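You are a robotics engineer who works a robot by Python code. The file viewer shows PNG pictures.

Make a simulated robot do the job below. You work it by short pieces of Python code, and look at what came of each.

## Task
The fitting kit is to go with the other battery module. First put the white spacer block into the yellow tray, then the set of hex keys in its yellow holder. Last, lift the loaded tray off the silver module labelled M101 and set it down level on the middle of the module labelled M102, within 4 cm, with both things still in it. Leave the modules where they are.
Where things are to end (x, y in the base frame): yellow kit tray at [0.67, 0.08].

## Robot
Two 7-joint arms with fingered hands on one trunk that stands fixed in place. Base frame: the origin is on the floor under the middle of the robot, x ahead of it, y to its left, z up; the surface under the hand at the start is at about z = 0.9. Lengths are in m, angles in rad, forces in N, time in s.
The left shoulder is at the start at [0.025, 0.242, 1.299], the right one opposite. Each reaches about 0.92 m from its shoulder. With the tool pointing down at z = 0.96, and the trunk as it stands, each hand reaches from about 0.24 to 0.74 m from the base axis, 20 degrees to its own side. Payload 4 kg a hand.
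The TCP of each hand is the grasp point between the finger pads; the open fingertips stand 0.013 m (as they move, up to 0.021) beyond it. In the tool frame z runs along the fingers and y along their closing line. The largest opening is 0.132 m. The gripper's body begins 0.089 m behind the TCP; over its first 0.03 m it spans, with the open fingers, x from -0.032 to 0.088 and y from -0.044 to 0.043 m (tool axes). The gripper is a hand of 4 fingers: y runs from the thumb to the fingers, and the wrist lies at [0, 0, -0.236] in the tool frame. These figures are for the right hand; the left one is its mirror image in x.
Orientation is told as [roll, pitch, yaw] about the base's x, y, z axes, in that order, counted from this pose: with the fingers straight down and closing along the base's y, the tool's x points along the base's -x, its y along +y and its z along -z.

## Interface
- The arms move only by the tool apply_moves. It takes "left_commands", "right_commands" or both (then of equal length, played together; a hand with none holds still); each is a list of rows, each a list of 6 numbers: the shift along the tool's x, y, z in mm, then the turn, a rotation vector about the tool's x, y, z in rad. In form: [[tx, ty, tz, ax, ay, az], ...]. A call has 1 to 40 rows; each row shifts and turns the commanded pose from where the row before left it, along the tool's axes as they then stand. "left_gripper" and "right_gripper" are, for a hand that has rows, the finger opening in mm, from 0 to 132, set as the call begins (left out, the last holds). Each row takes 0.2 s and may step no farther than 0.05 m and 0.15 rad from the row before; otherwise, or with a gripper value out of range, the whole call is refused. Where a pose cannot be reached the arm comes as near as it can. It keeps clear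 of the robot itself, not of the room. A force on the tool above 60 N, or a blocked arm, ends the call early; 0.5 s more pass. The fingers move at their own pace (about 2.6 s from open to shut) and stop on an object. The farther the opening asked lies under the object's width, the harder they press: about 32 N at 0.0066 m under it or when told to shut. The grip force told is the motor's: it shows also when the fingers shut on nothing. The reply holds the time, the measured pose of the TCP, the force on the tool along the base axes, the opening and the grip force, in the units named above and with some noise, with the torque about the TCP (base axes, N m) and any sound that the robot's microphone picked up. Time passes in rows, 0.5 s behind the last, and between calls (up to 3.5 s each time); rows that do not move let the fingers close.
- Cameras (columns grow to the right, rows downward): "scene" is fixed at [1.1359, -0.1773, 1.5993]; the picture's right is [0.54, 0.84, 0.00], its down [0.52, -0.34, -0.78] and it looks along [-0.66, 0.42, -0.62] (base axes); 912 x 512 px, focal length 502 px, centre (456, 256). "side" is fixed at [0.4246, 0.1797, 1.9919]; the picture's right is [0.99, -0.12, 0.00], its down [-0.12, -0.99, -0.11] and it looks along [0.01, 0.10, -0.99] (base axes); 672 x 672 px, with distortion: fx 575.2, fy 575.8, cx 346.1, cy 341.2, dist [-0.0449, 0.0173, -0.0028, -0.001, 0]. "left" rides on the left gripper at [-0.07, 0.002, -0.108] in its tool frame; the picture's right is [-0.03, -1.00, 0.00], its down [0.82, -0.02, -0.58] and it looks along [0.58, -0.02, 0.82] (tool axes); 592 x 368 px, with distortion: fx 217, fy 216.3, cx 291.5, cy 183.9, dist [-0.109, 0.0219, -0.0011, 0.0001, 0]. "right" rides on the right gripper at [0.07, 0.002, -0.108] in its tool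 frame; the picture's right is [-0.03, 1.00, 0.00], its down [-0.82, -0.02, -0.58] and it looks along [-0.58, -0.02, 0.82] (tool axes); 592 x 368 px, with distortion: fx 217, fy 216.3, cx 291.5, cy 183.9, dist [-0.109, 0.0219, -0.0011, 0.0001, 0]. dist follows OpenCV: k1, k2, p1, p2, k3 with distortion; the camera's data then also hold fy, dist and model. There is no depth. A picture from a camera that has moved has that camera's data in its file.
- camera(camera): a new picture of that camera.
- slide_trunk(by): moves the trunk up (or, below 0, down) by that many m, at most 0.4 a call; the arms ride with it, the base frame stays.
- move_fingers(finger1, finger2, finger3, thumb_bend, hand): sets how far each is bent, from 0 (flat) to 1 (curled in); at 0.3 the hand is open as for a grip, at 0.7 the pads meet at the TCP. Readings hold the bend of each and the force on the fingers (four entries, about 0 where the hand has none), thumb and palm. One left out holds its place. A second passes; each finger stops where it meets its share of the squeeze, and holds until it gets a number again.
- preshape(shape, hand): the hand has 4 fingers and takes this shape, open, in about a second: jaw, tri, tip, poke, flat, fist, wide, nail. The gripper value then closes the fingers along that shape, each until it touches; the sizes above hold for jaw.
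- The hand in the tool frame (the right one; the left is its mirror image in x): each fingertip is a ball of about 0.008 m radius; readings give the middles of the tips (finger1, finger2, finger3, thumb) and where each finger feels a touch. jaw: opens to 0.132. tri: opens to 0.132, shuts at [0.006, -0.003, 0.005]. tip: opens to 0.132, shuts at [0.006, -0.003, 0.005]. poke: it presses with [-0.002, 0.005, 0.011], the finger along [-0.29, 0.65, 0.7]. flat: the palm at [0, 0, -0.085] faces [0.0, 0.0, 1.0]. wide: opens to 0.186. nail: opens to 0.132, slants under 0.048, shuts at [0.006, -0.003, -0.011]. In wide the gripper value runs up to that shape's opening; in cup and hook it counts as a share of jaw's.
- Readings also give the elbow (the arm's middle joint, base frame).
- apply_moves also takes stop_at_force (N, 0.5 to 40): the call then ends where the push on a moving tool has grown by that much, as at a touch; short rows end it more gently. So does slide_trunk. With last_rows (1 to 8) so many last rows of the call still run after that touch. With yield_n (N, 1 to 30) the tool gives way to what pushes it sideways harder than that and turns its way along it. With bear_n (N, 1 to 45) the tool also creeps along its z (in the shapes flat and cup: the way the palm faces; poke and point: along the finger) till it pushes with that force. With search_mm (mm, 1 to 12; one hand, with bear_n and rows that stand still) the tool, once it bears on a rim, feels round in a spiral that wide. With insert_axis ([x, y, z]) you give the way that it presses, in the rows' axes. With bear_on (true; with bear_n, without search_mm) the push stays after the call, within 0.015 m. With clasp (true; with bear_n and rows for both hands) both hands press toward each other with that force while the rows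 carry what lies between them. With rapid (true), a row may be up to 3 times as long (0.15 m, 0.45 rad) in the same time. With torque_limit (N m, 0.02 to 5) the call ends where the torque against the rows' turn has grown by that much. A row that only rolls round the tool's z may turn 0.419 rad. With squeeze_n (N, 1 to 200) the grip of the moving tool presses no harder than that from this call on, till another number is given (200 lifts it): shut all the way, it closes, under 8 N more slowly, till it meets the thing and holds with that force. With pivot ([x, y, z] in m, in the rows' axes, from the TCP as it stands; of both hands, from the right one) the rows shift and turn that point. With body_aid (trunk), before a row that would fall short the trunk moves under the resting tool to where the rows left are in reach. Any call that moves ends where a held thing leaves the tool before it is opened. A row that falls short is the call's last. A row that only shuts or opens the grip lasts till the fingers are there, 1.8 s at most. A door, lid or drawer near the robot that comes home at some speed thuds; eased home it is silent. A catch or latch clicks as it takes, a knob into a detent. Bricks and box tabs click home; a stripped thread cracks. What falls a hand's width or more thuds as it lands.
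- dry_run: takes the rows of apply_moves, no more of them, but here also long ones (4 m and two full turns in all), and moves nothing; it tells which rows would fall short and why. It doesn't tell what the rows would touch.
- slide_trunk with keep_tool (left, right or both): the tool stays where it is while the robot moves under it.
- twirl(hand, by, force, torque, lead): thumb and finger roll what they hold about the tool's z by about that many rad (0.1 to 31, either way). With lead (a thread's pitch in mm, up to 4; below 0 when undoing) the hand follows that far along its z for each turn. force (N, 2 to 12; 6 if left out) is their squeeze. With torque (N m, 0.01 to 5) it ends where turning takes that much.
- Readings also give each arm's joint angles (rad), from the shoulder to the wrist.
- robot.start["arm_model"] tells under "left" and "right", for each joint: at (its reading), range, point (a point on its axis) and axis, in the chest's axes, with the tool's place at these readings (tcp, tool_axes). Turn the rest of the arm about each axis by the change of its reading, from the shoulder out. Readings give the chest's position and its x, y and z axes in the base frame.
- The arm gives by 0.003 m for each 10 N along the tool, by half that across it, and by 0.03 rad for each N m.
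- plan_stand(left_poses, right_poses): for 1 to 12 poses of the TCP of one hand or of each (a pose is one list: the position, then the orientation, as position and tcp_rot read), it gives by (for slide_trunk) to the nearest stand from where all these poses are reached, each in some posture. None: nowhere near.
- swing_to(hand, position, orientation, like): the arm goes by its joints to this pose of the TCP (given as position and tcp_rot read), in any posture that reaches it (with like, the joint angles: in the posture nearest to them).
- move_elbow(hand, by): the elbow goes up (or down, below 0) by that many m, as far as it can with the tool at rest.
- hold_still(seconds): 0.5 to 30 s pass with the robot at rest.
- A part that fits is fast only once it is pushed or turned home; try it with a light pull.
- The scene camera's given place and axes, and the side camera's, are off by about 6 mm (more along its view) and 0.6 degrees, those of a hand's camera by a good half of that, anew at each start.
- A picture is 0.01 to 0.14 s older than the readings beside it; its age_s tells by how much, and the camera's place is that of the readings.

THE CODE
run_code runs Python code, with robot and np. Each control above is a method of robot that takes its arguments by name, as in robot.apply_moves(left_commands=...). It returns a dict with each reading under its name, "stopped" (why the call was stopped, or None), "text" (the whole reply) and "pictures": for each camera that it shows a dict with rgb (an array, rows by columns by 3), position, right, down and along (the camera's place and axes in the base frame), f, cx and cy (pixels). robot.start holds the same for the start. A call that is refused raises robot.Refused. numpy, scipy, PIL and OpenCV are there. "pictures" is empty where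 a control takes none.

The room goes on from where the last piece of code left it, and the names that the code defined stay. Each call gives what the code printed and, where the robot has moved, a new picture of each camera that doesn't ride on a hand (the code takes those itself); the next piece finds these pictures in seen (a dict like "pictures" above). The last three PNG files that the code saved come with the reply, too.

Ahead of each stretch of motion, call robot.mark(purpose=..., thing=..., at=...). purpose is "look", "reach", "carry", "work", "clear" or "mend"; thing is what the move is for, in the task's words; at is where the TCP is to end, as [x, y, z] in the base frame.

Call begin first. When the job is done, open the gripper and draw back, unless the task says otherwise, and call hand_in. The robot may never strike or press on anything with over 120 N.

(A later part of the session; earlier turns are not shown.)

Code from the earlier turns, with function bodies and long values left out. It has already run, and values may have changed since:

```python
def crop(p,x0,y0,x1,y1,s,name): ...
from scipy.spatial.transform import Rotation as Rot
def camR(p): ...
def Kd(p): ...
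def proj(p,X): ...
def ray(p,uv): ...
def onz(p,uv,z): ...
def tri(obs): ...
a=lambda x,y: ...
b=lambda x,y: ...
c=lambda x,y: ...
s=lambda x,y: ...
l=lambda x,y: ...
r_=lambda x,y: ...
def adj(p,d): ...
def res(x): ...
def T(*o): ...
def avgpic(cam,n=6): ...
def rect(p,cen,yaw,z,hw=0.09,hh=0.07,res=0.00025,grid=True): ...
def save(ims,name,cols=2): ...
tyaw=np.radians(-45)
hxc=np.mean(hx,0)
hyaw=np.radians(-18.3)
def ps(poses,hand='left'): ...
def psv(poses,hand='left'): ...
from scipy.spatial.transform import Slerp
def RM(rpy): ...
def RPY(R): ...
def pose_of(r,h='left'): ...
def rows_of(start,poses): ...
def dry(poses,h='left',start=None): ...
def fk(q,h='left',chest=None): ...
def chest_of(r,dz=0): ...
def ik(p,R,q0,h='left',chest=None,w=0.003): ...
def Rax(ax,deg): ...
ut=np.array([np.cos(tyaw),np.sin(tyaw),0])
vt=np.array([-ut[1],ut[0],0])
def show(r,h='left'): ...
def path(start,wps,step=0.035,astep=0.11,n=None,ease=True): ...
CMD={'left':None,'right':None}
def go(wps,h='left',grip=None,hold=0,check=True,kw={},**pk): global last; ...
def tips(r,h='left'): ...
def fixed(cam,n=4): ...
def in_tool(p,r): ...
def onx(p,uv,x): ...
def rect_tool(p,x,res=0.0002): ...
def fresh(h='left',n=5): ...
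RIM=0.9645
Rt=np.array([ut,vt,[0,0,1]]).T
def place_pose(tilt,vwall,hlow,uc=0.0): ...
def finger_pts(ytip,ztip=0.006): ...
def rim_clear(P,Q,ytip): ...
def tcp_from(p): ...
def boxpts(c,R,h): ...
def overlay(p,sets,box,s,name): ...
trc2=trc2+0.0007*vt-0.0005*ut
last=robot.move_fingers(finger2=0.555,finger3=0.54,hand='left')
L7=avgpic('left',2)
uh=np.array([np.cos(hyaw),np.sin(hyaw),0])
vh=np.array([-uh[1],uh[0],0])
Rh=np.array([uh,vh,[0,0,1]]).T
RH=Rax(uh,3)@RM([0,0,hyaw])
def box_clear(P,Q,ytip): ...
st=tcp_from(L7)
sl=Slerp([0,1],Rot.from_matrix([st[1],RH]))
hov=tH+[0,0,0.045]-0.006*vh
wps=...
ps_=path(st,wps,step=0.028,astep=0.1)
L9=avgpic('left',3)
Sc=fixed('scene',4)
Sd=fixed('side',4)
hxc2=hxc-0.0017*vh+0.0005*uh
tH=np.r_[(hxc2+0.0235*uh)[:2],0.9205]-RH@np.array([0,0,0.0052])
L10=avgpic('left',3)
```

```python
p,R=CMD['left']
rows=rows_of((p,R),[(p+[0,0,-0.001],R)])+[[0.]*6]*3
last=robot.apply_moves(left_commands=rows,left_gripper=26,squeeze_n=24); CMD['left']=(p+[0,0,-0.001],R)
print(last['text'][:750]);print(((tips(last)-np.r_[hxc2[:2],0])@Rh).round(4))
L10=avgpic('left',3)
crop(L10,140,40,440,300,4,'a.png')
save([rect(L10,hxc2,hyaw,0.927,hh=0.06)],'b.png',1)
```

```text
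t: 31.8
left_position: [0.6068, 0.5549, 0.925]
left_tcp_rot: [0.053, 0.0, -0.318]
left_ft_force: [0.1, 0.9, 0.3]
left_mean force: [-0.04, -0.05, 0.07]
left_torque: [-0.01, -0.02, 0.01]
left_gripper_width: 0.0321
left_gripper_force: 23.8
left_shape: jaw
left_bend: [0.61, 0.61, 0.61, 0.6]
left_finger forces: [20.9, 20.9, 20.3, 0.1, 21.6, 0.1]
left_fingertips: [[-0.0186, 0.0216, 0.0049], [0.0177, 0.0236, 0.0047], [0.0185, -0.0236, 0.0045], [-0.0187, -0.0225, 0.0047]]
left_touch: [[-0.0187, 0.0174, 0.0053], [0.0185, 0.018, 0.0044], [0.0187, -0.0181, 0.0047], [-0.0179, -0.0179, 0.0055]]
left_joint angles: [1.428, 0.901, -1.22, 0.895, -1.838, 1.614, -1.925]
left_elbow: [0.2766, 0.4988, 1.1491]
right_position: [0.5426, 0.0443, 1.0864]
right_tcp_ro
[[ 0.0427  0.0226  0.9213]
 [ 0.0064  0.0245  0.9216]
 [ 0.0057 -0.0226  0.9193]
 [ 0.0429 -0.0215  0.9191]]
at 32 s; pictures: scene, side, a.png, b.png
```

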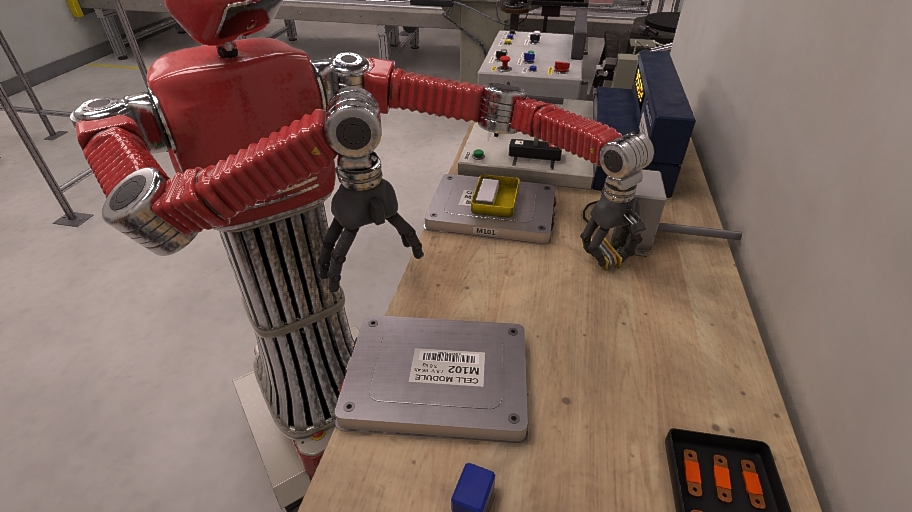

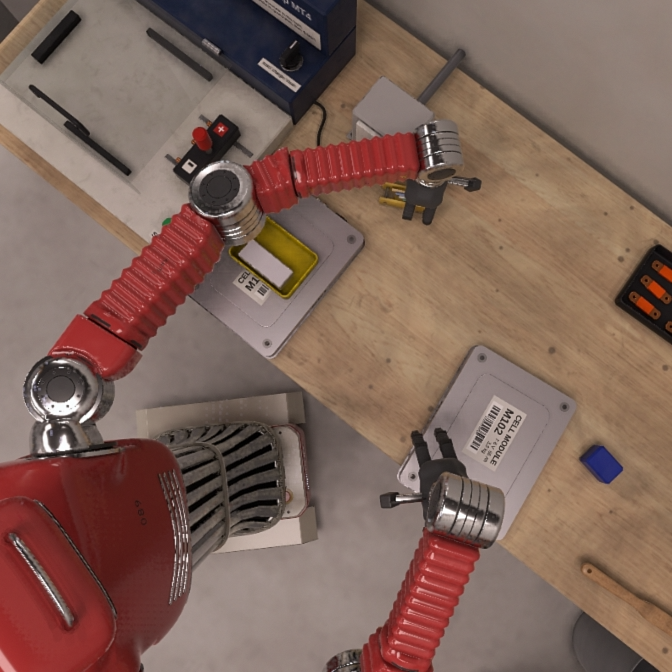

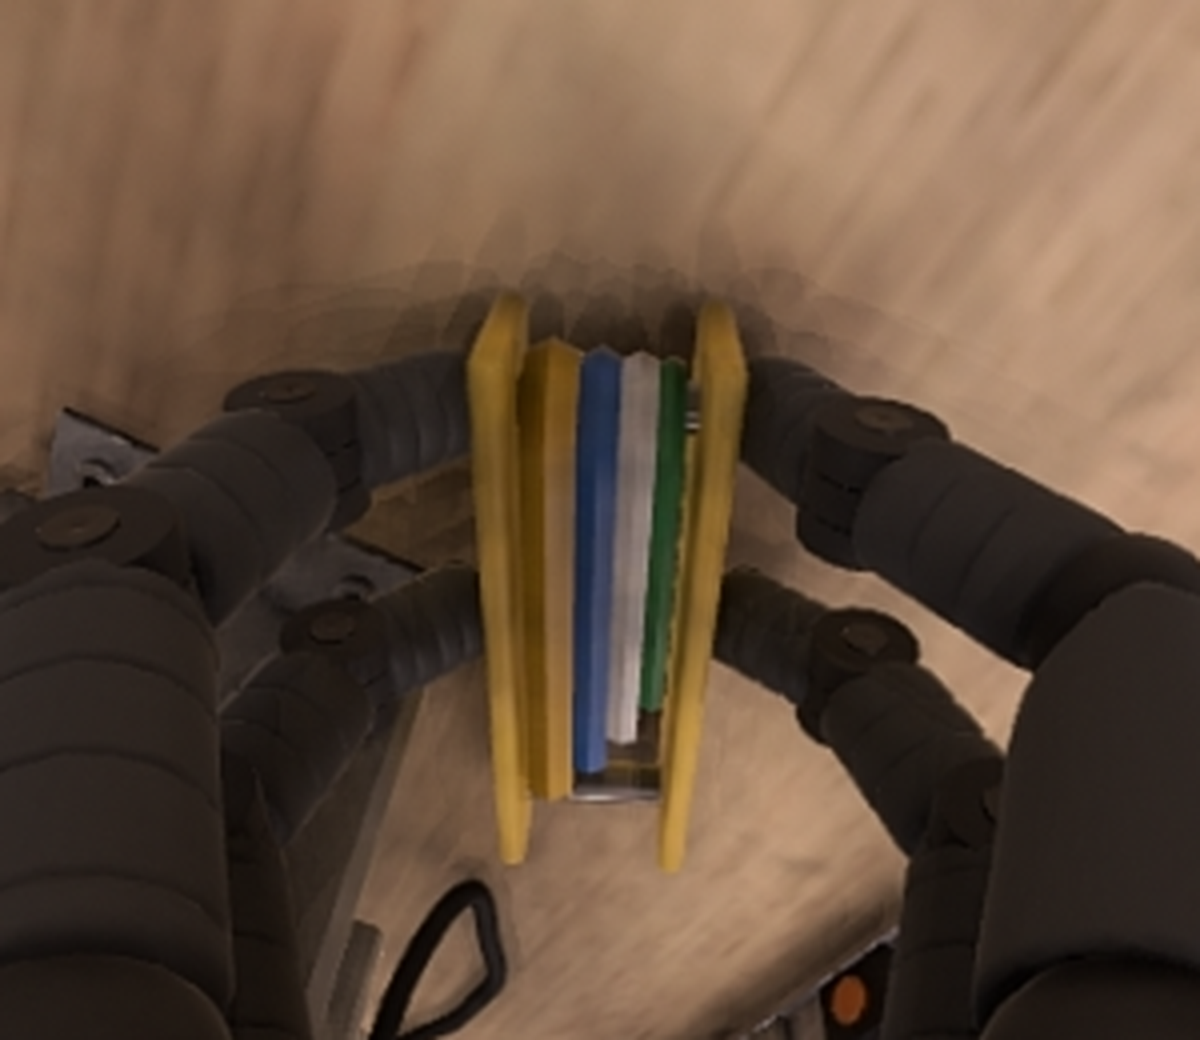

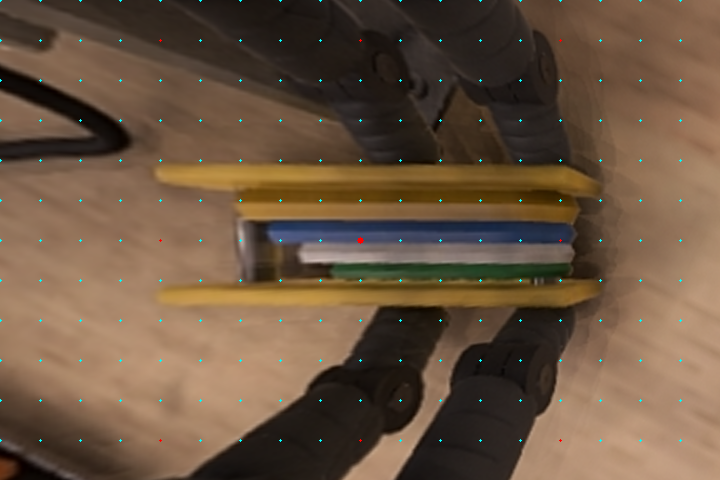

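```python
Pg,Qg=tcp_from(L10)
OH_R=Qg.T@Rh; OH_p=Qg.T@(np.r_[(hxc2+0.001*vh+0.001*uh)[:2],0.9135]-Pg)
def hex_pose(u,v,zb,tilt=0):
    c=np.r_[trc2[:2],zb+0.0135]+u*ut+v*vt; Q=Rax(ut,tilt)@Rt@OH_R.T; return c-Q@OH_p,Q
PH,QH=hex_pose(-0.001,0.028,0.952,2)
CMD['left']=(Pg,Qg)
sl=Slerp([0,1],Rot.from_matrix([Qg,QH]))
wps=[(Pg+[0,0,0.025]-0.003*vh,Qg),(Pg+[0,0,0.075]-0.05*vh-0.005*uh,Qg),(np.array([0.46,0.472,1.022]),sl(0.65).as_matrix()),(PH+[0,0,0.032],QH)]
for p,R in path(CMD['left'],wps,step=0.024,astep=0.09): print(p.round(3),box_clear(p,R,0.024))
robot.mark(purpose='carry',thing='set of hex keys in its yellow holder',at=PH.tolist())
go(wps,step=0.024,astep=0.09)
show(last)
L11=avgpic('left',3);Sc=fixed('scene',3);Sd=fixed('side',3)
Pn,Qn=tcp_from(L11);print(Pn-PH)
HB=boxpts(Pn+Qn@OH_p,Qn@OH_R,np.array([.0525,.018,.0135]))
overlay(L11,[(HB,'red')],(140,40,440,300),4,'a.png');overlay(Sc,[(HB,'red')],(455,140,535,225),12,'b.png')
save([rect(L11,trc2,tyaw,RIM),rect(Sc,trc2,tyaw,RIM)],'c.png')
```

```text
[0.607 0.555 0.934] [43.6 11.5  8.5]
[0.605 0.55  0.954] [45.7 13.6 11.9]
[0.601 0.537 0.973] [52.  19.9 30.2]
[0.593 0.52  0.989] [59.  28.4 52.2]
[0.585 0.508 0.999] [63.1 38.  67.8]
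[0.571 0.499 1.005] [66.7 46.8 79.7]
[0.552 0.492 1.011] [71.7 58.4 93.3]
[0.53  0.485 1.015] [ 80.3  73.5 108. ]
[0.506 0.479 1.019] [ 92.6  91.1 123.4]
[0.482 0.475 1.021] [107.3 109.3 138.7]
[0.459 0.472 1.022] [122.1 125.8 152.7]
[0.438 0.47  1.021] [136.6 140.8 165.6]
[0.417 0.469 1.02 ] [152.1 155.6 179. ]
[0.395 0.468 1.016] [167.9 170.4 193.2]
[0.374 0.467 1.012] [183.7 185.  208. ]
[0.358 0.467 1.008] [194.7 195.2 218.3]
[0.352 0.466 1.006] [199.4 199.6 222.7]
17 rows; err mm [-1.8 -0.8  1.3] rot [ 0.    -0.003  0.002]
stopped None t 35.5
  position [0.35, 0.4657, 1.0077]
  tcp_rot [0.091, -0.002, -0.782]
  ft_force [0.2, 0.1, -1.9]
  torque [-0.04, -0.05, -0.01]
  gripper_width 0.0321
  gripper_force 23.9
  bend [0.62, 0.61, 0.61, 0.6]
  finger forces [21.1, 20.5, 19.9, 0.0, 21.7, 0.0]
  fingertips [[-0.0186, 0.0216, 0.0049], [0.0177, 0.0236, 0.0047], [0.0185, -0.0236, 0.0045], [-0.0187, -0.0225, 0.0047]]
  joint angles [1.351, 1.641, -1.119, 2.192, -1.546, 1.674, -1.799]
  elbow [0.0452, 0.5988, 1.2031]
[-0.00089639 -0.00125801  0.03264632]
at 36 s; pictures: scene, side, a.png, b.png, c.png
```

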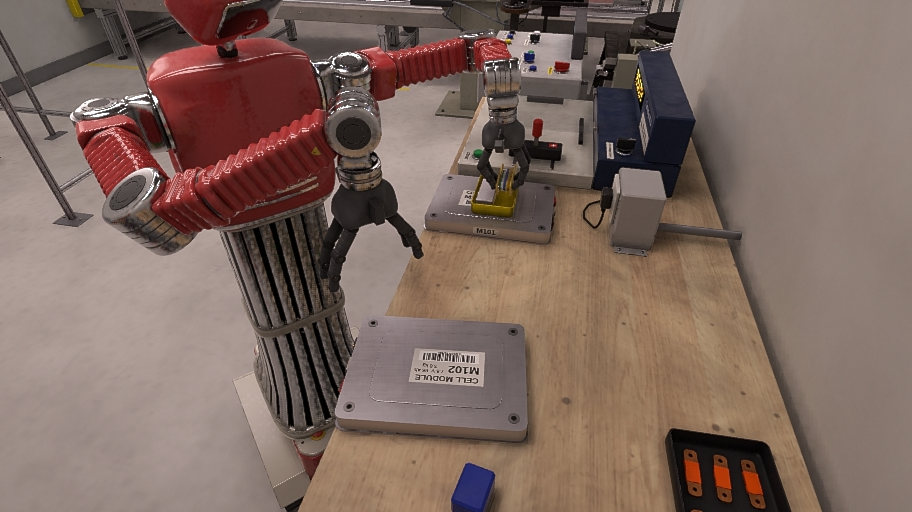

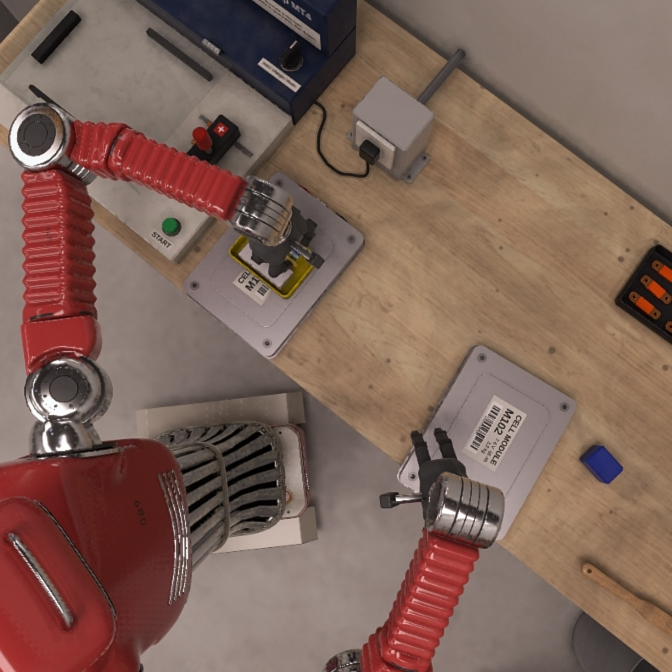

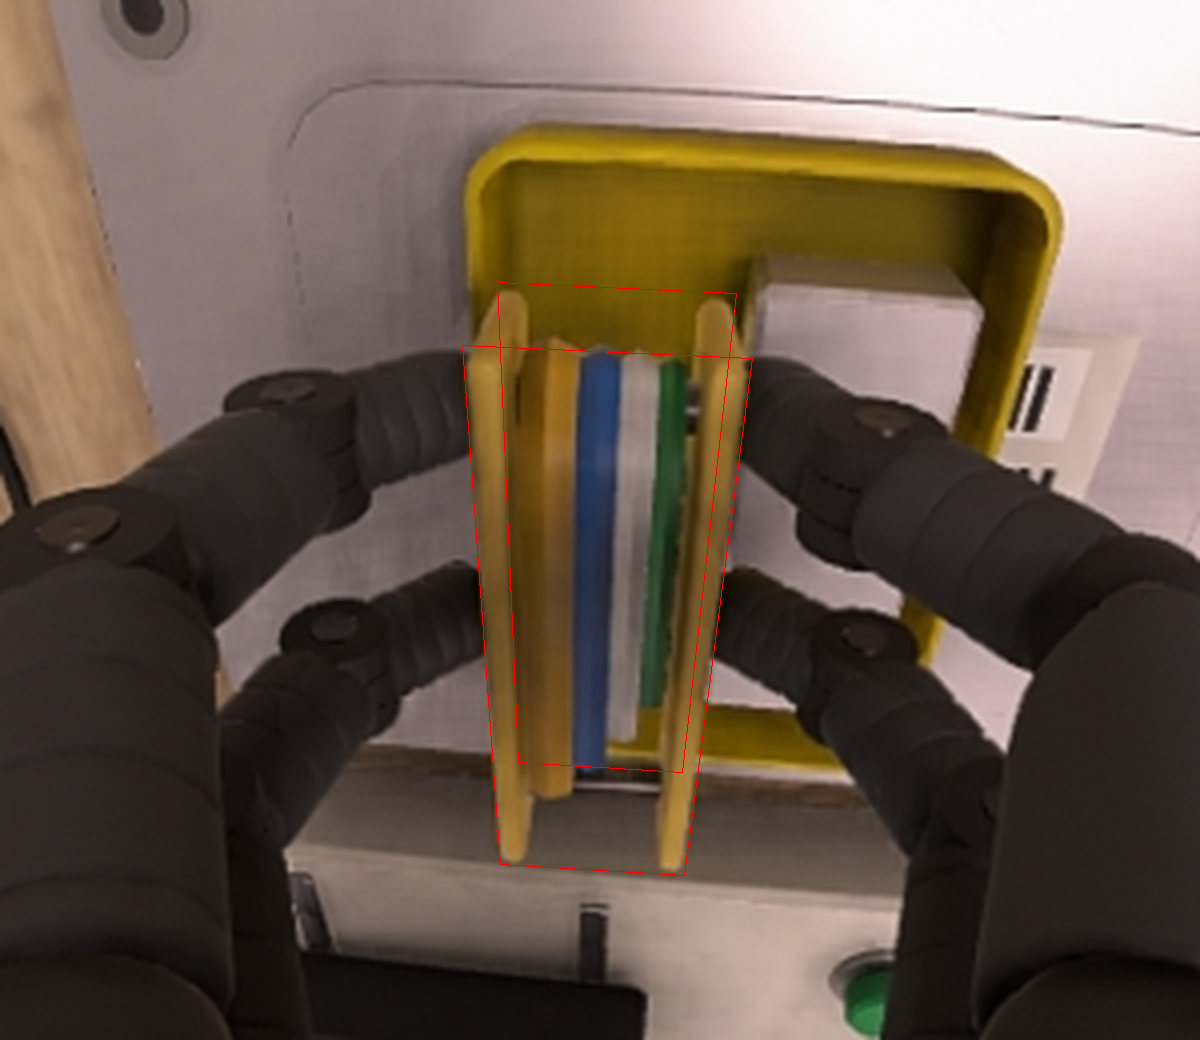

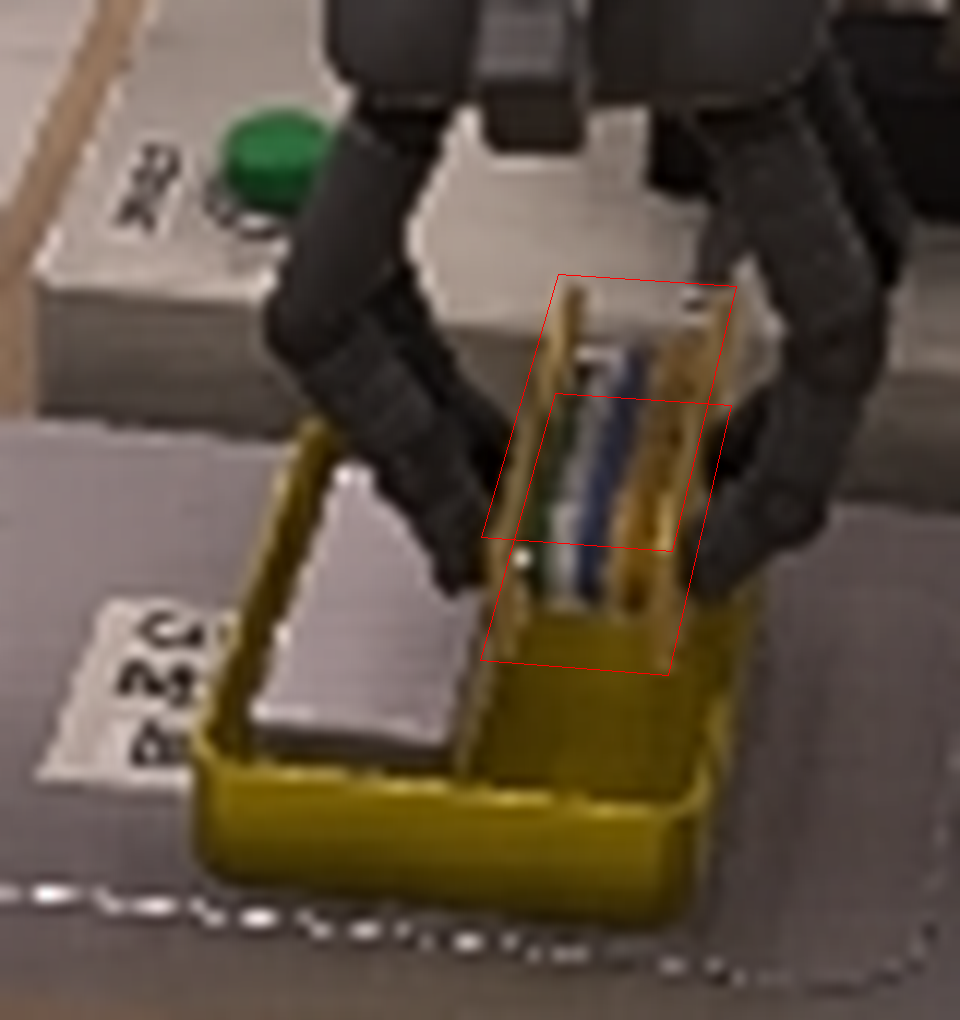

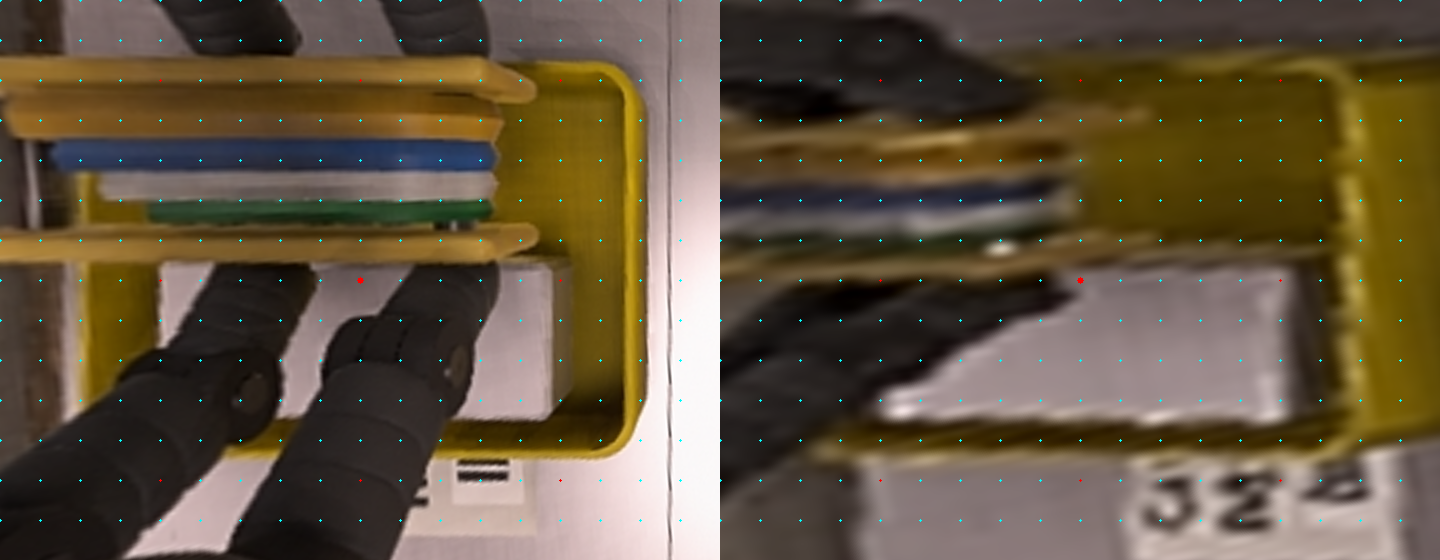

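```python
PH,QH=hex_pose(-0.001,0.028,0.9515,2)
CMD['left']=(Pn,Qn)
go([(PH,QH)],n=6,kw=dict(stop_at_force=3))
show(last);print(((tips(last)-np.r_[trc2[:2],0])@Rt).round(4))
L12=avgpic('left',3);Sc=fixed('scene',3)
Pn,Qn=tcp_from(L12);print((Pn-PH)@Rt)
crop(L12,140,20,440,300,4,'a.png');crop(Sc,455,140,535,225,12,'b.png')
save([rect(L12,trc2,tyaw,RIM)],'c.png',1)
```

```text
6 rows; err mm [0.3 1.3 3.5] rot [-0.002 -0.001  0.001]
stopped stopped in row 6 (left hand): the force on the tool changed by as much as was asked; the commanded pose now lies on the row's line, as far along as the tool got t 37.7
  position [0.3521, 0.4678, 0.9774]
  tcp_rot [0.088, -0.002, -0.783]
  ft_force [0.7, 0.1, -0.5]
  torque [-0.05, 0.01, 0.0]
  gripper_width 0.0322
  gripper_force 23.8
  bend [0.61, 0.61, 0.62, 0.6]
  finger forces [22.0, 21.6, 22.9, 0.1, 22.2, 0.1]
  fingertips [[-0.0173, 0.0228, 0.0053], [0.0177, 0.0236, 0.0047], [0.0179, -0.0231, 0.0043], [-0.0184, -0.0231, 0.0039]]
  joint angles [1.295, 1.648, -1.162, 2.194, -1.597, 1.59, -1.803]
  elbow [0.0422, 0.5972, 1.199]
[[0.0386 0.0523 0.9742]
 [0.0036 0.053  0.9748]
 [0.0036 0.0064 0.9711]
 [0.0399 0.0064 0.9715]]
[ 0.00149683 -0.00015739  0.00409003]
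at 38 s; pictures: scene, side, a.png, b.png, c.png
```

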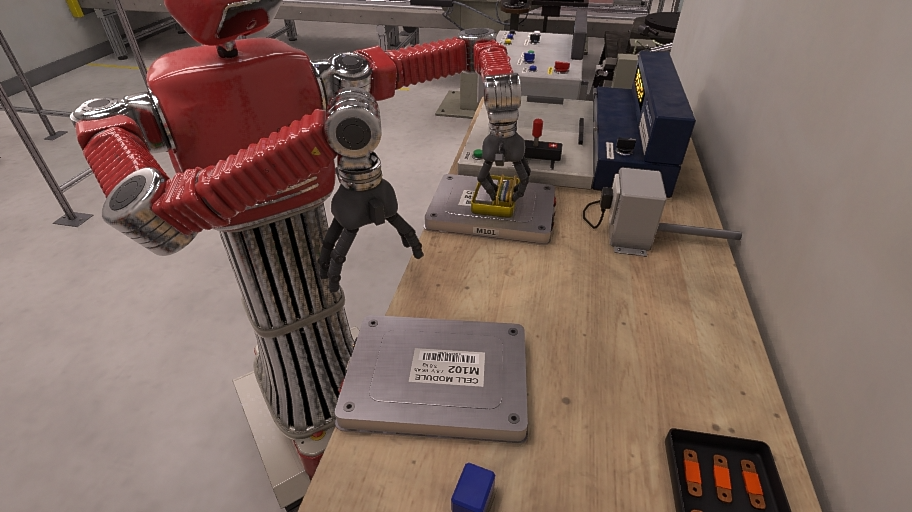

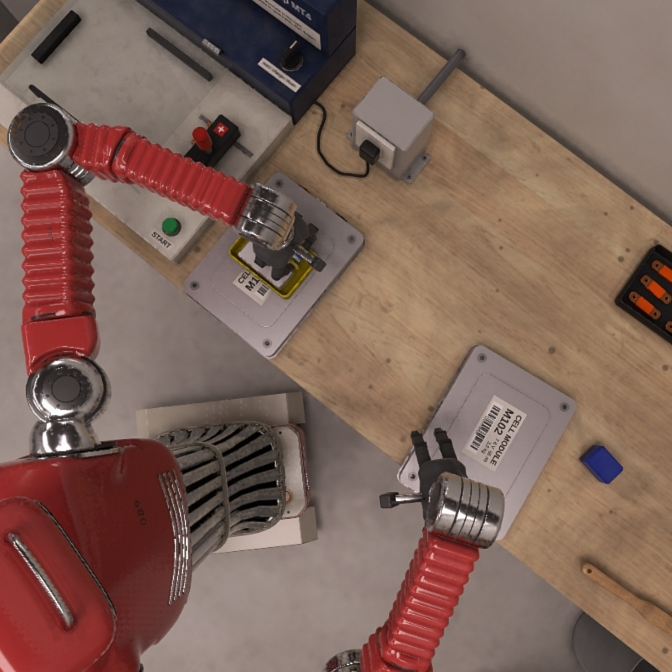

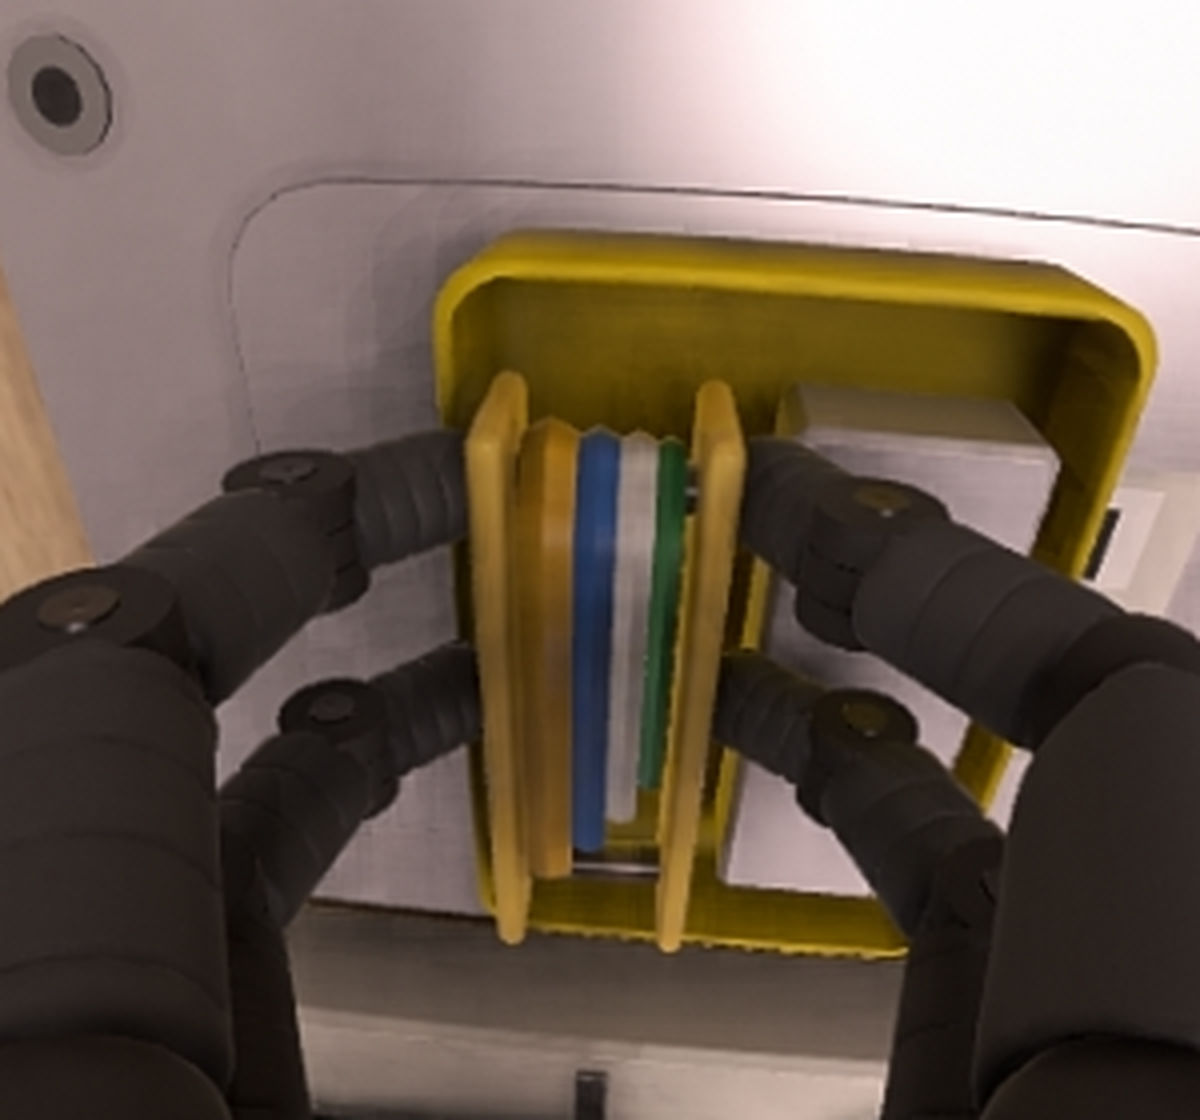

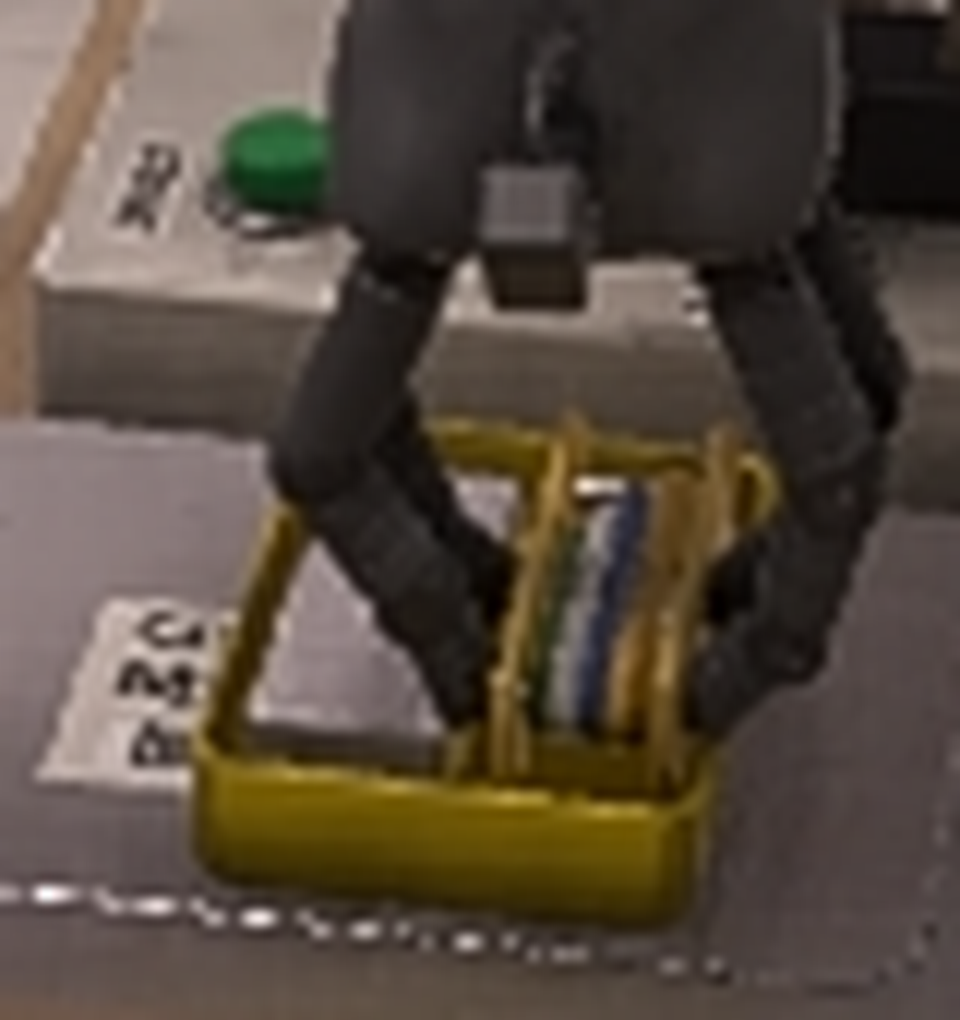

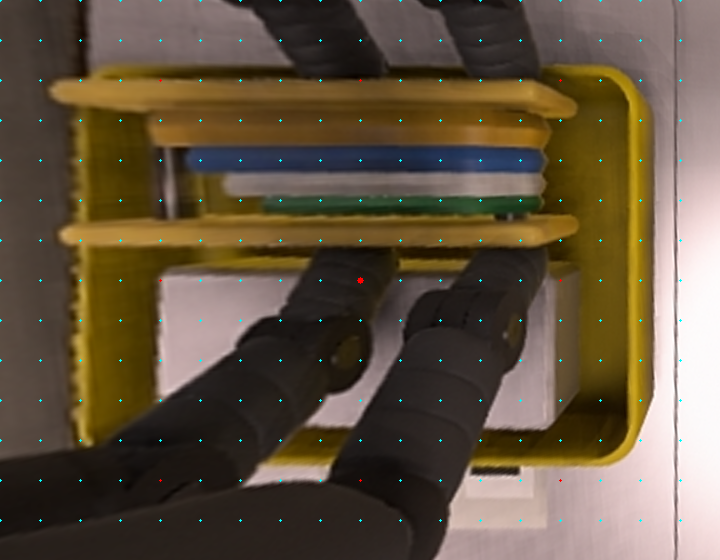

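```python
robot.mark(purpose='clear',thing='set of hex keys in its yellow holder',at=[float(x) for x in Pn])
last=robot.apply_moves(left_commands=[[0.]*6]*2,left_gripper=50)
print(last['text'])
L13=avgpic('left',3);Sc=fixed('scene',3)
crop(L13,140,20,440,300,4,'a.png');crop(Sc,455,140,535,225,12,'b.png')
save([rect(L13,trc2,tyaw,RIM)],'c.png',1)
```

```text
t: 39.6
left_position: [0.3509, 0.4667, 0.978]
left_tcp_rot: [0.088, -0.001, -0.783]
left_ft_force: [0.2, 0.6, 0.4]
left_mean force: [0.75, 0.72, 1.01]
left_torque: [0.0, 0.05, 0.02]
left_gripper_width: 0.0322
left_gripper_force: 0.0
left_shape: jaw
left_bend: [0.72, 0.72, 0.7, 0.6]
left_finger forces: [0.1, 0.1, 0.0, 0.0, 0.0, 0.1]
left_fingertips: [[-0.0177, 0.008, -0.002], [0.0179, 0.0078, -0.0025], [0.0189, -0.011, -0.0008], [-0.0174, -0.0169, -0.0001]]
left_joint angles: [1.295, 1.648, -1.162, 2.196, -1.597, 1.59, -1.801]
left_elbow: [0.0422, 0.5972, 1.199]
right_position: [0.5421, 0.044, 1.0861]
right_tcp_rot: [-0.001, 0.002, 0.0]
right_ft_force: [0.7, -1.4, 0.7]
right_mean force: [-0.07, -0.08, 0.17]
right_torque: [0.01, 0.0, 0.02]
right_gripper_width: 0.1321
right_gripper_force: 0.0
right_shape: jaw
right_bend: [0.3, 0.3, 0.3, 0.3]
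right_finger forces: [0.0, 0.1, 0.0, 0.1, 0.1, 0.0]
right_fingertips: [[0.018, 0.0743, 0.0049], [-0.0181, 0.0746, 0.0051], [-0.0179, -0.074, 0.0049], [0.0174, -0.0741, 0.0049]]
right_joint angles: [1.611, 0.0, -1.094, 1.201, 1.361, -2.004, -0.422]
right_elbow: [0.391, -0.215, 1.1952]
left joints allow a turn about the tool's z of: [1.047, -4.712]
trunk travel left (down, up): [-0.415, 0.34]
chest position: [0.018, -0.0002, 1.1882]
chest axes: [[0.9978, 0.0, -0.0662], [0.0, 1.0, 0.0], [0.0662, -0.0001, 0.9978]]
at 40 s; pictures: scene, side, a.png, b.png, c.png
```

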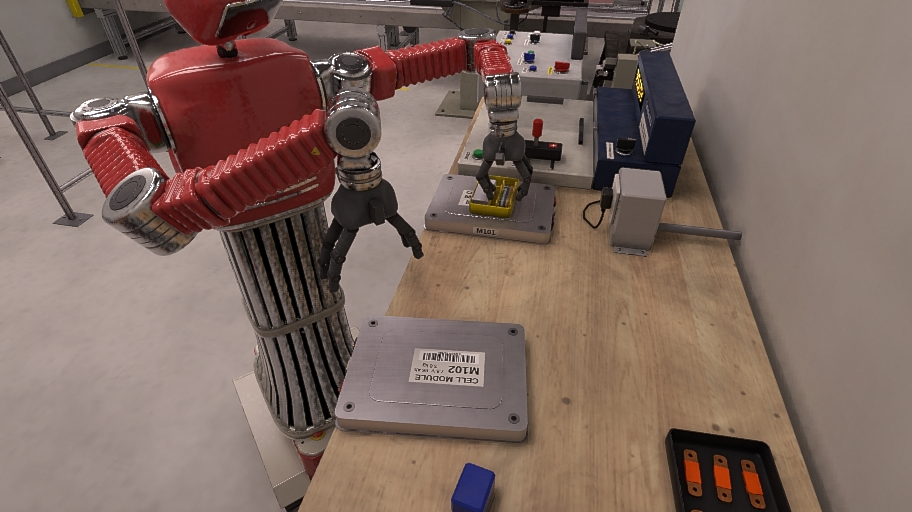

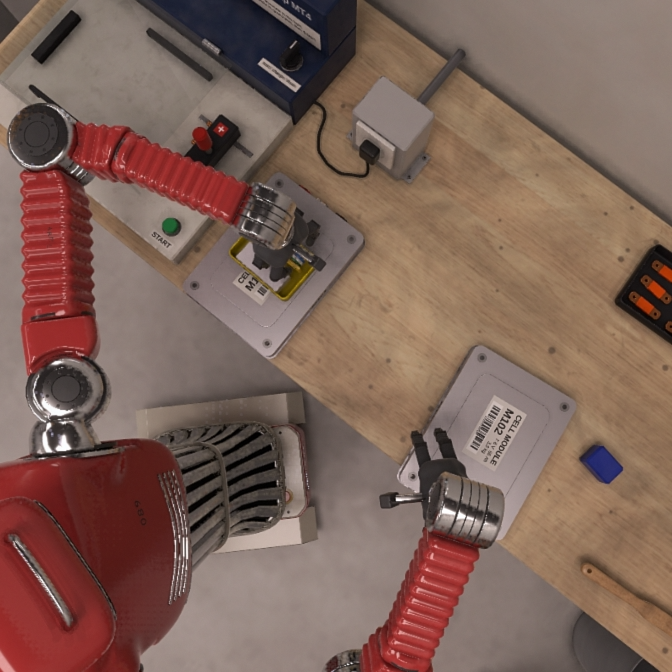

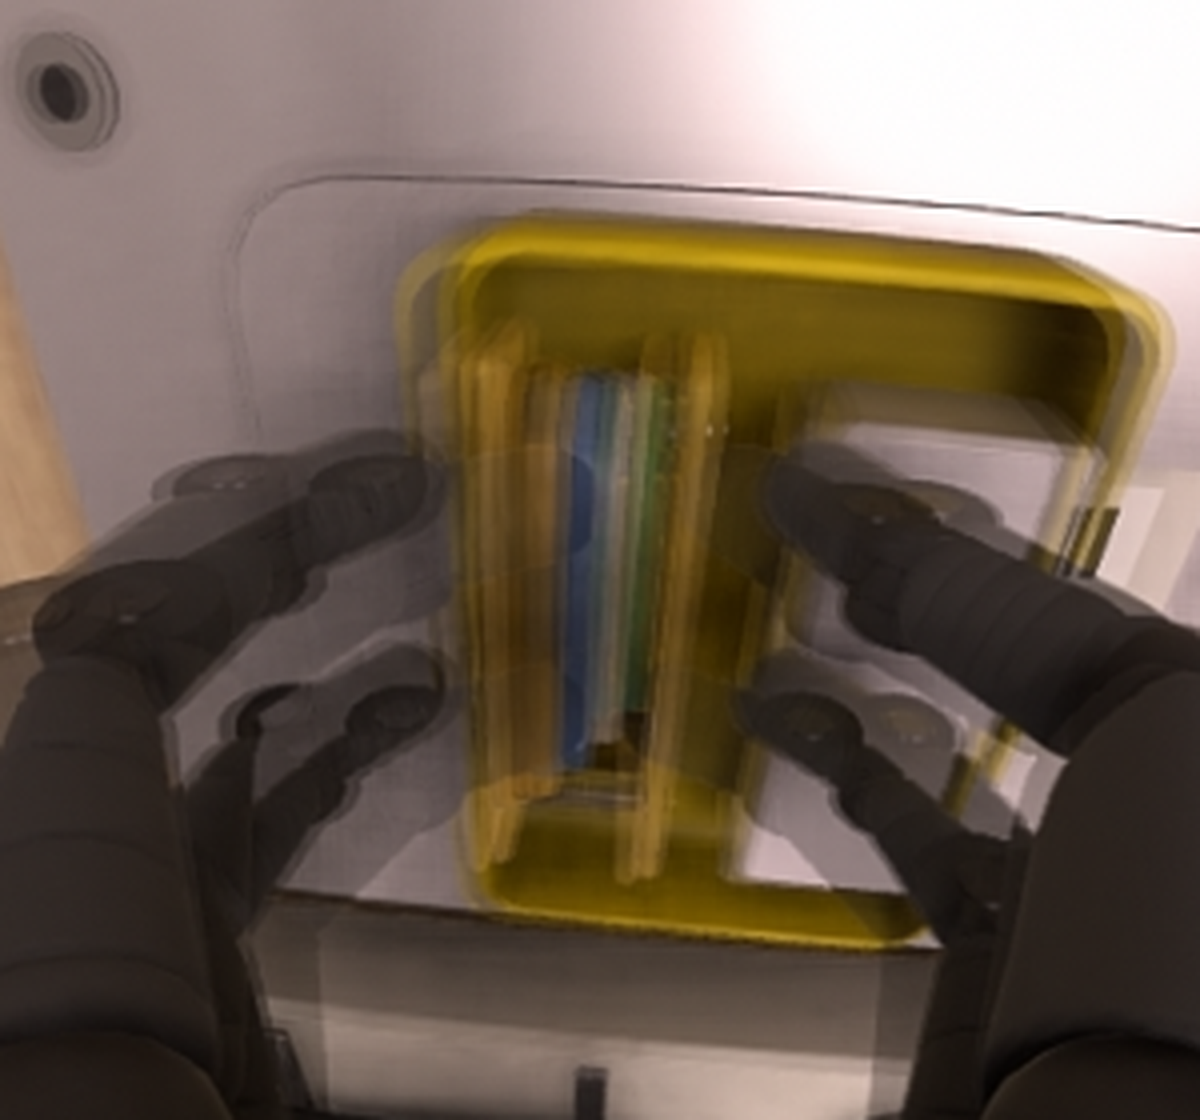

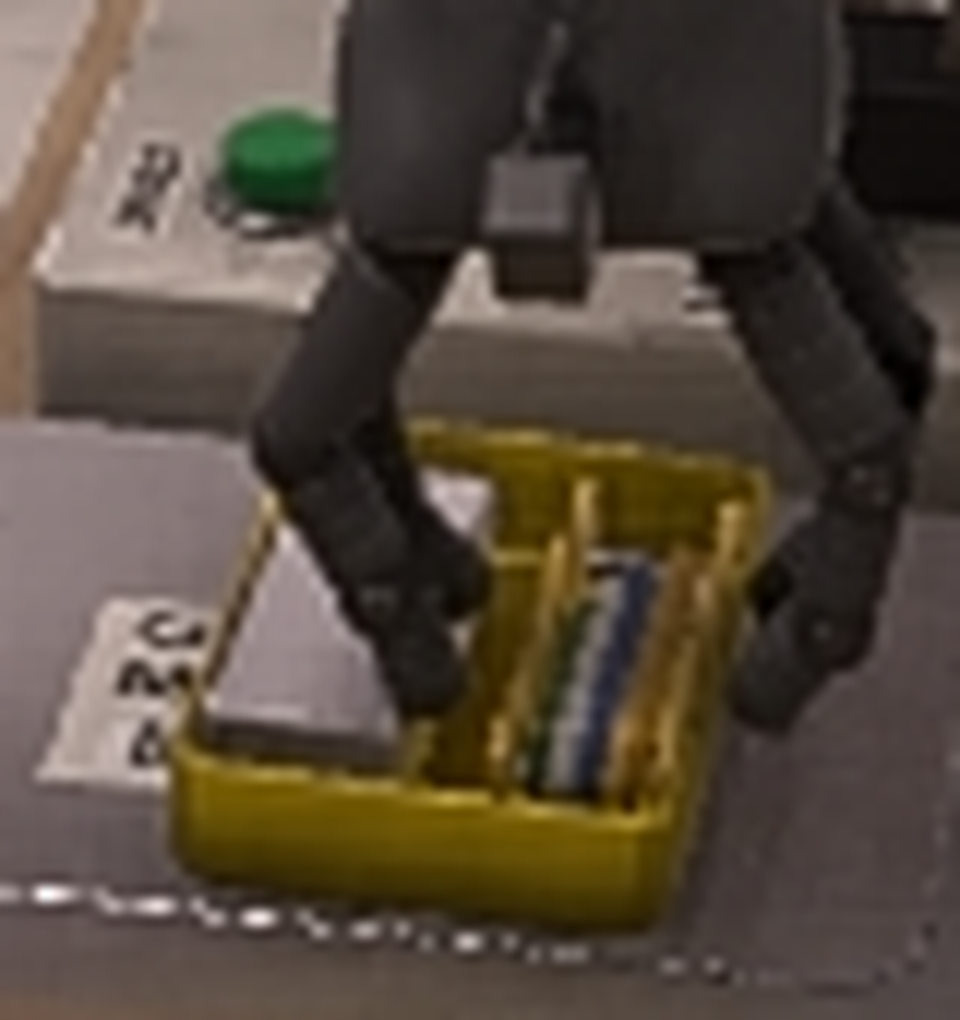

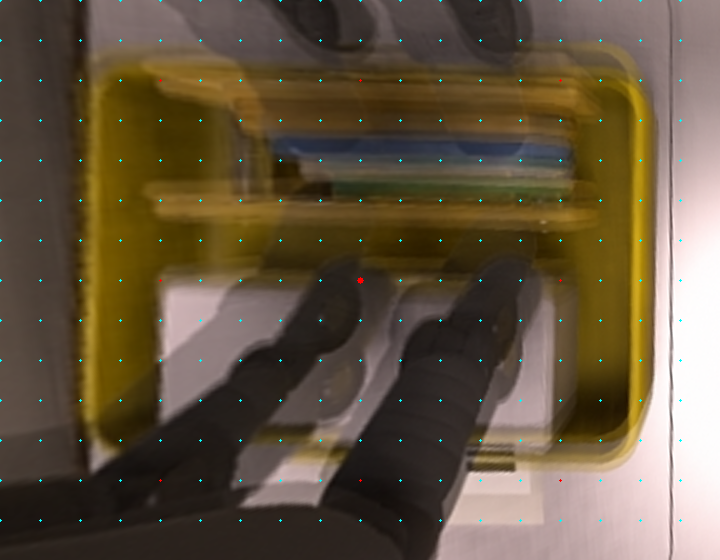

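```python
L13=avgpic('left',3);Sc=fixed('scene',3);Sd=fixed('side',3)
print(robot.dry_run(left_commands=[[0.]*6])['text'])
crop(L13,140,20,440,300,4,'a.png');crop(Sc,455,140,535,225,12,'b.png')
save([rect(L13,trc2,tyaw,RIM),rect(Sd,trc2,tyaw,RIM),rect(Sc,trc2,tyaw,RIM)],'c.png')
print(tcp_from(L13)[0],RPY(tcp_from(L13)[1]))
```

```text
every row is in reach
left fingertips at the last pose, as now bent (base frame): [[0.388, 0.477, 0.975], [0.362, 0.503, 0.975], [0.317, 0.457, 0.969], [0.342, 0.432, 0.969]]
[0.3519311 0.4674491 0.9781354] [ 9.07031894e-02 -2.51300364e-04 -7.80010709e-01]
at 40 s; pictures: scene, side, a.png, b.png, c.png
```

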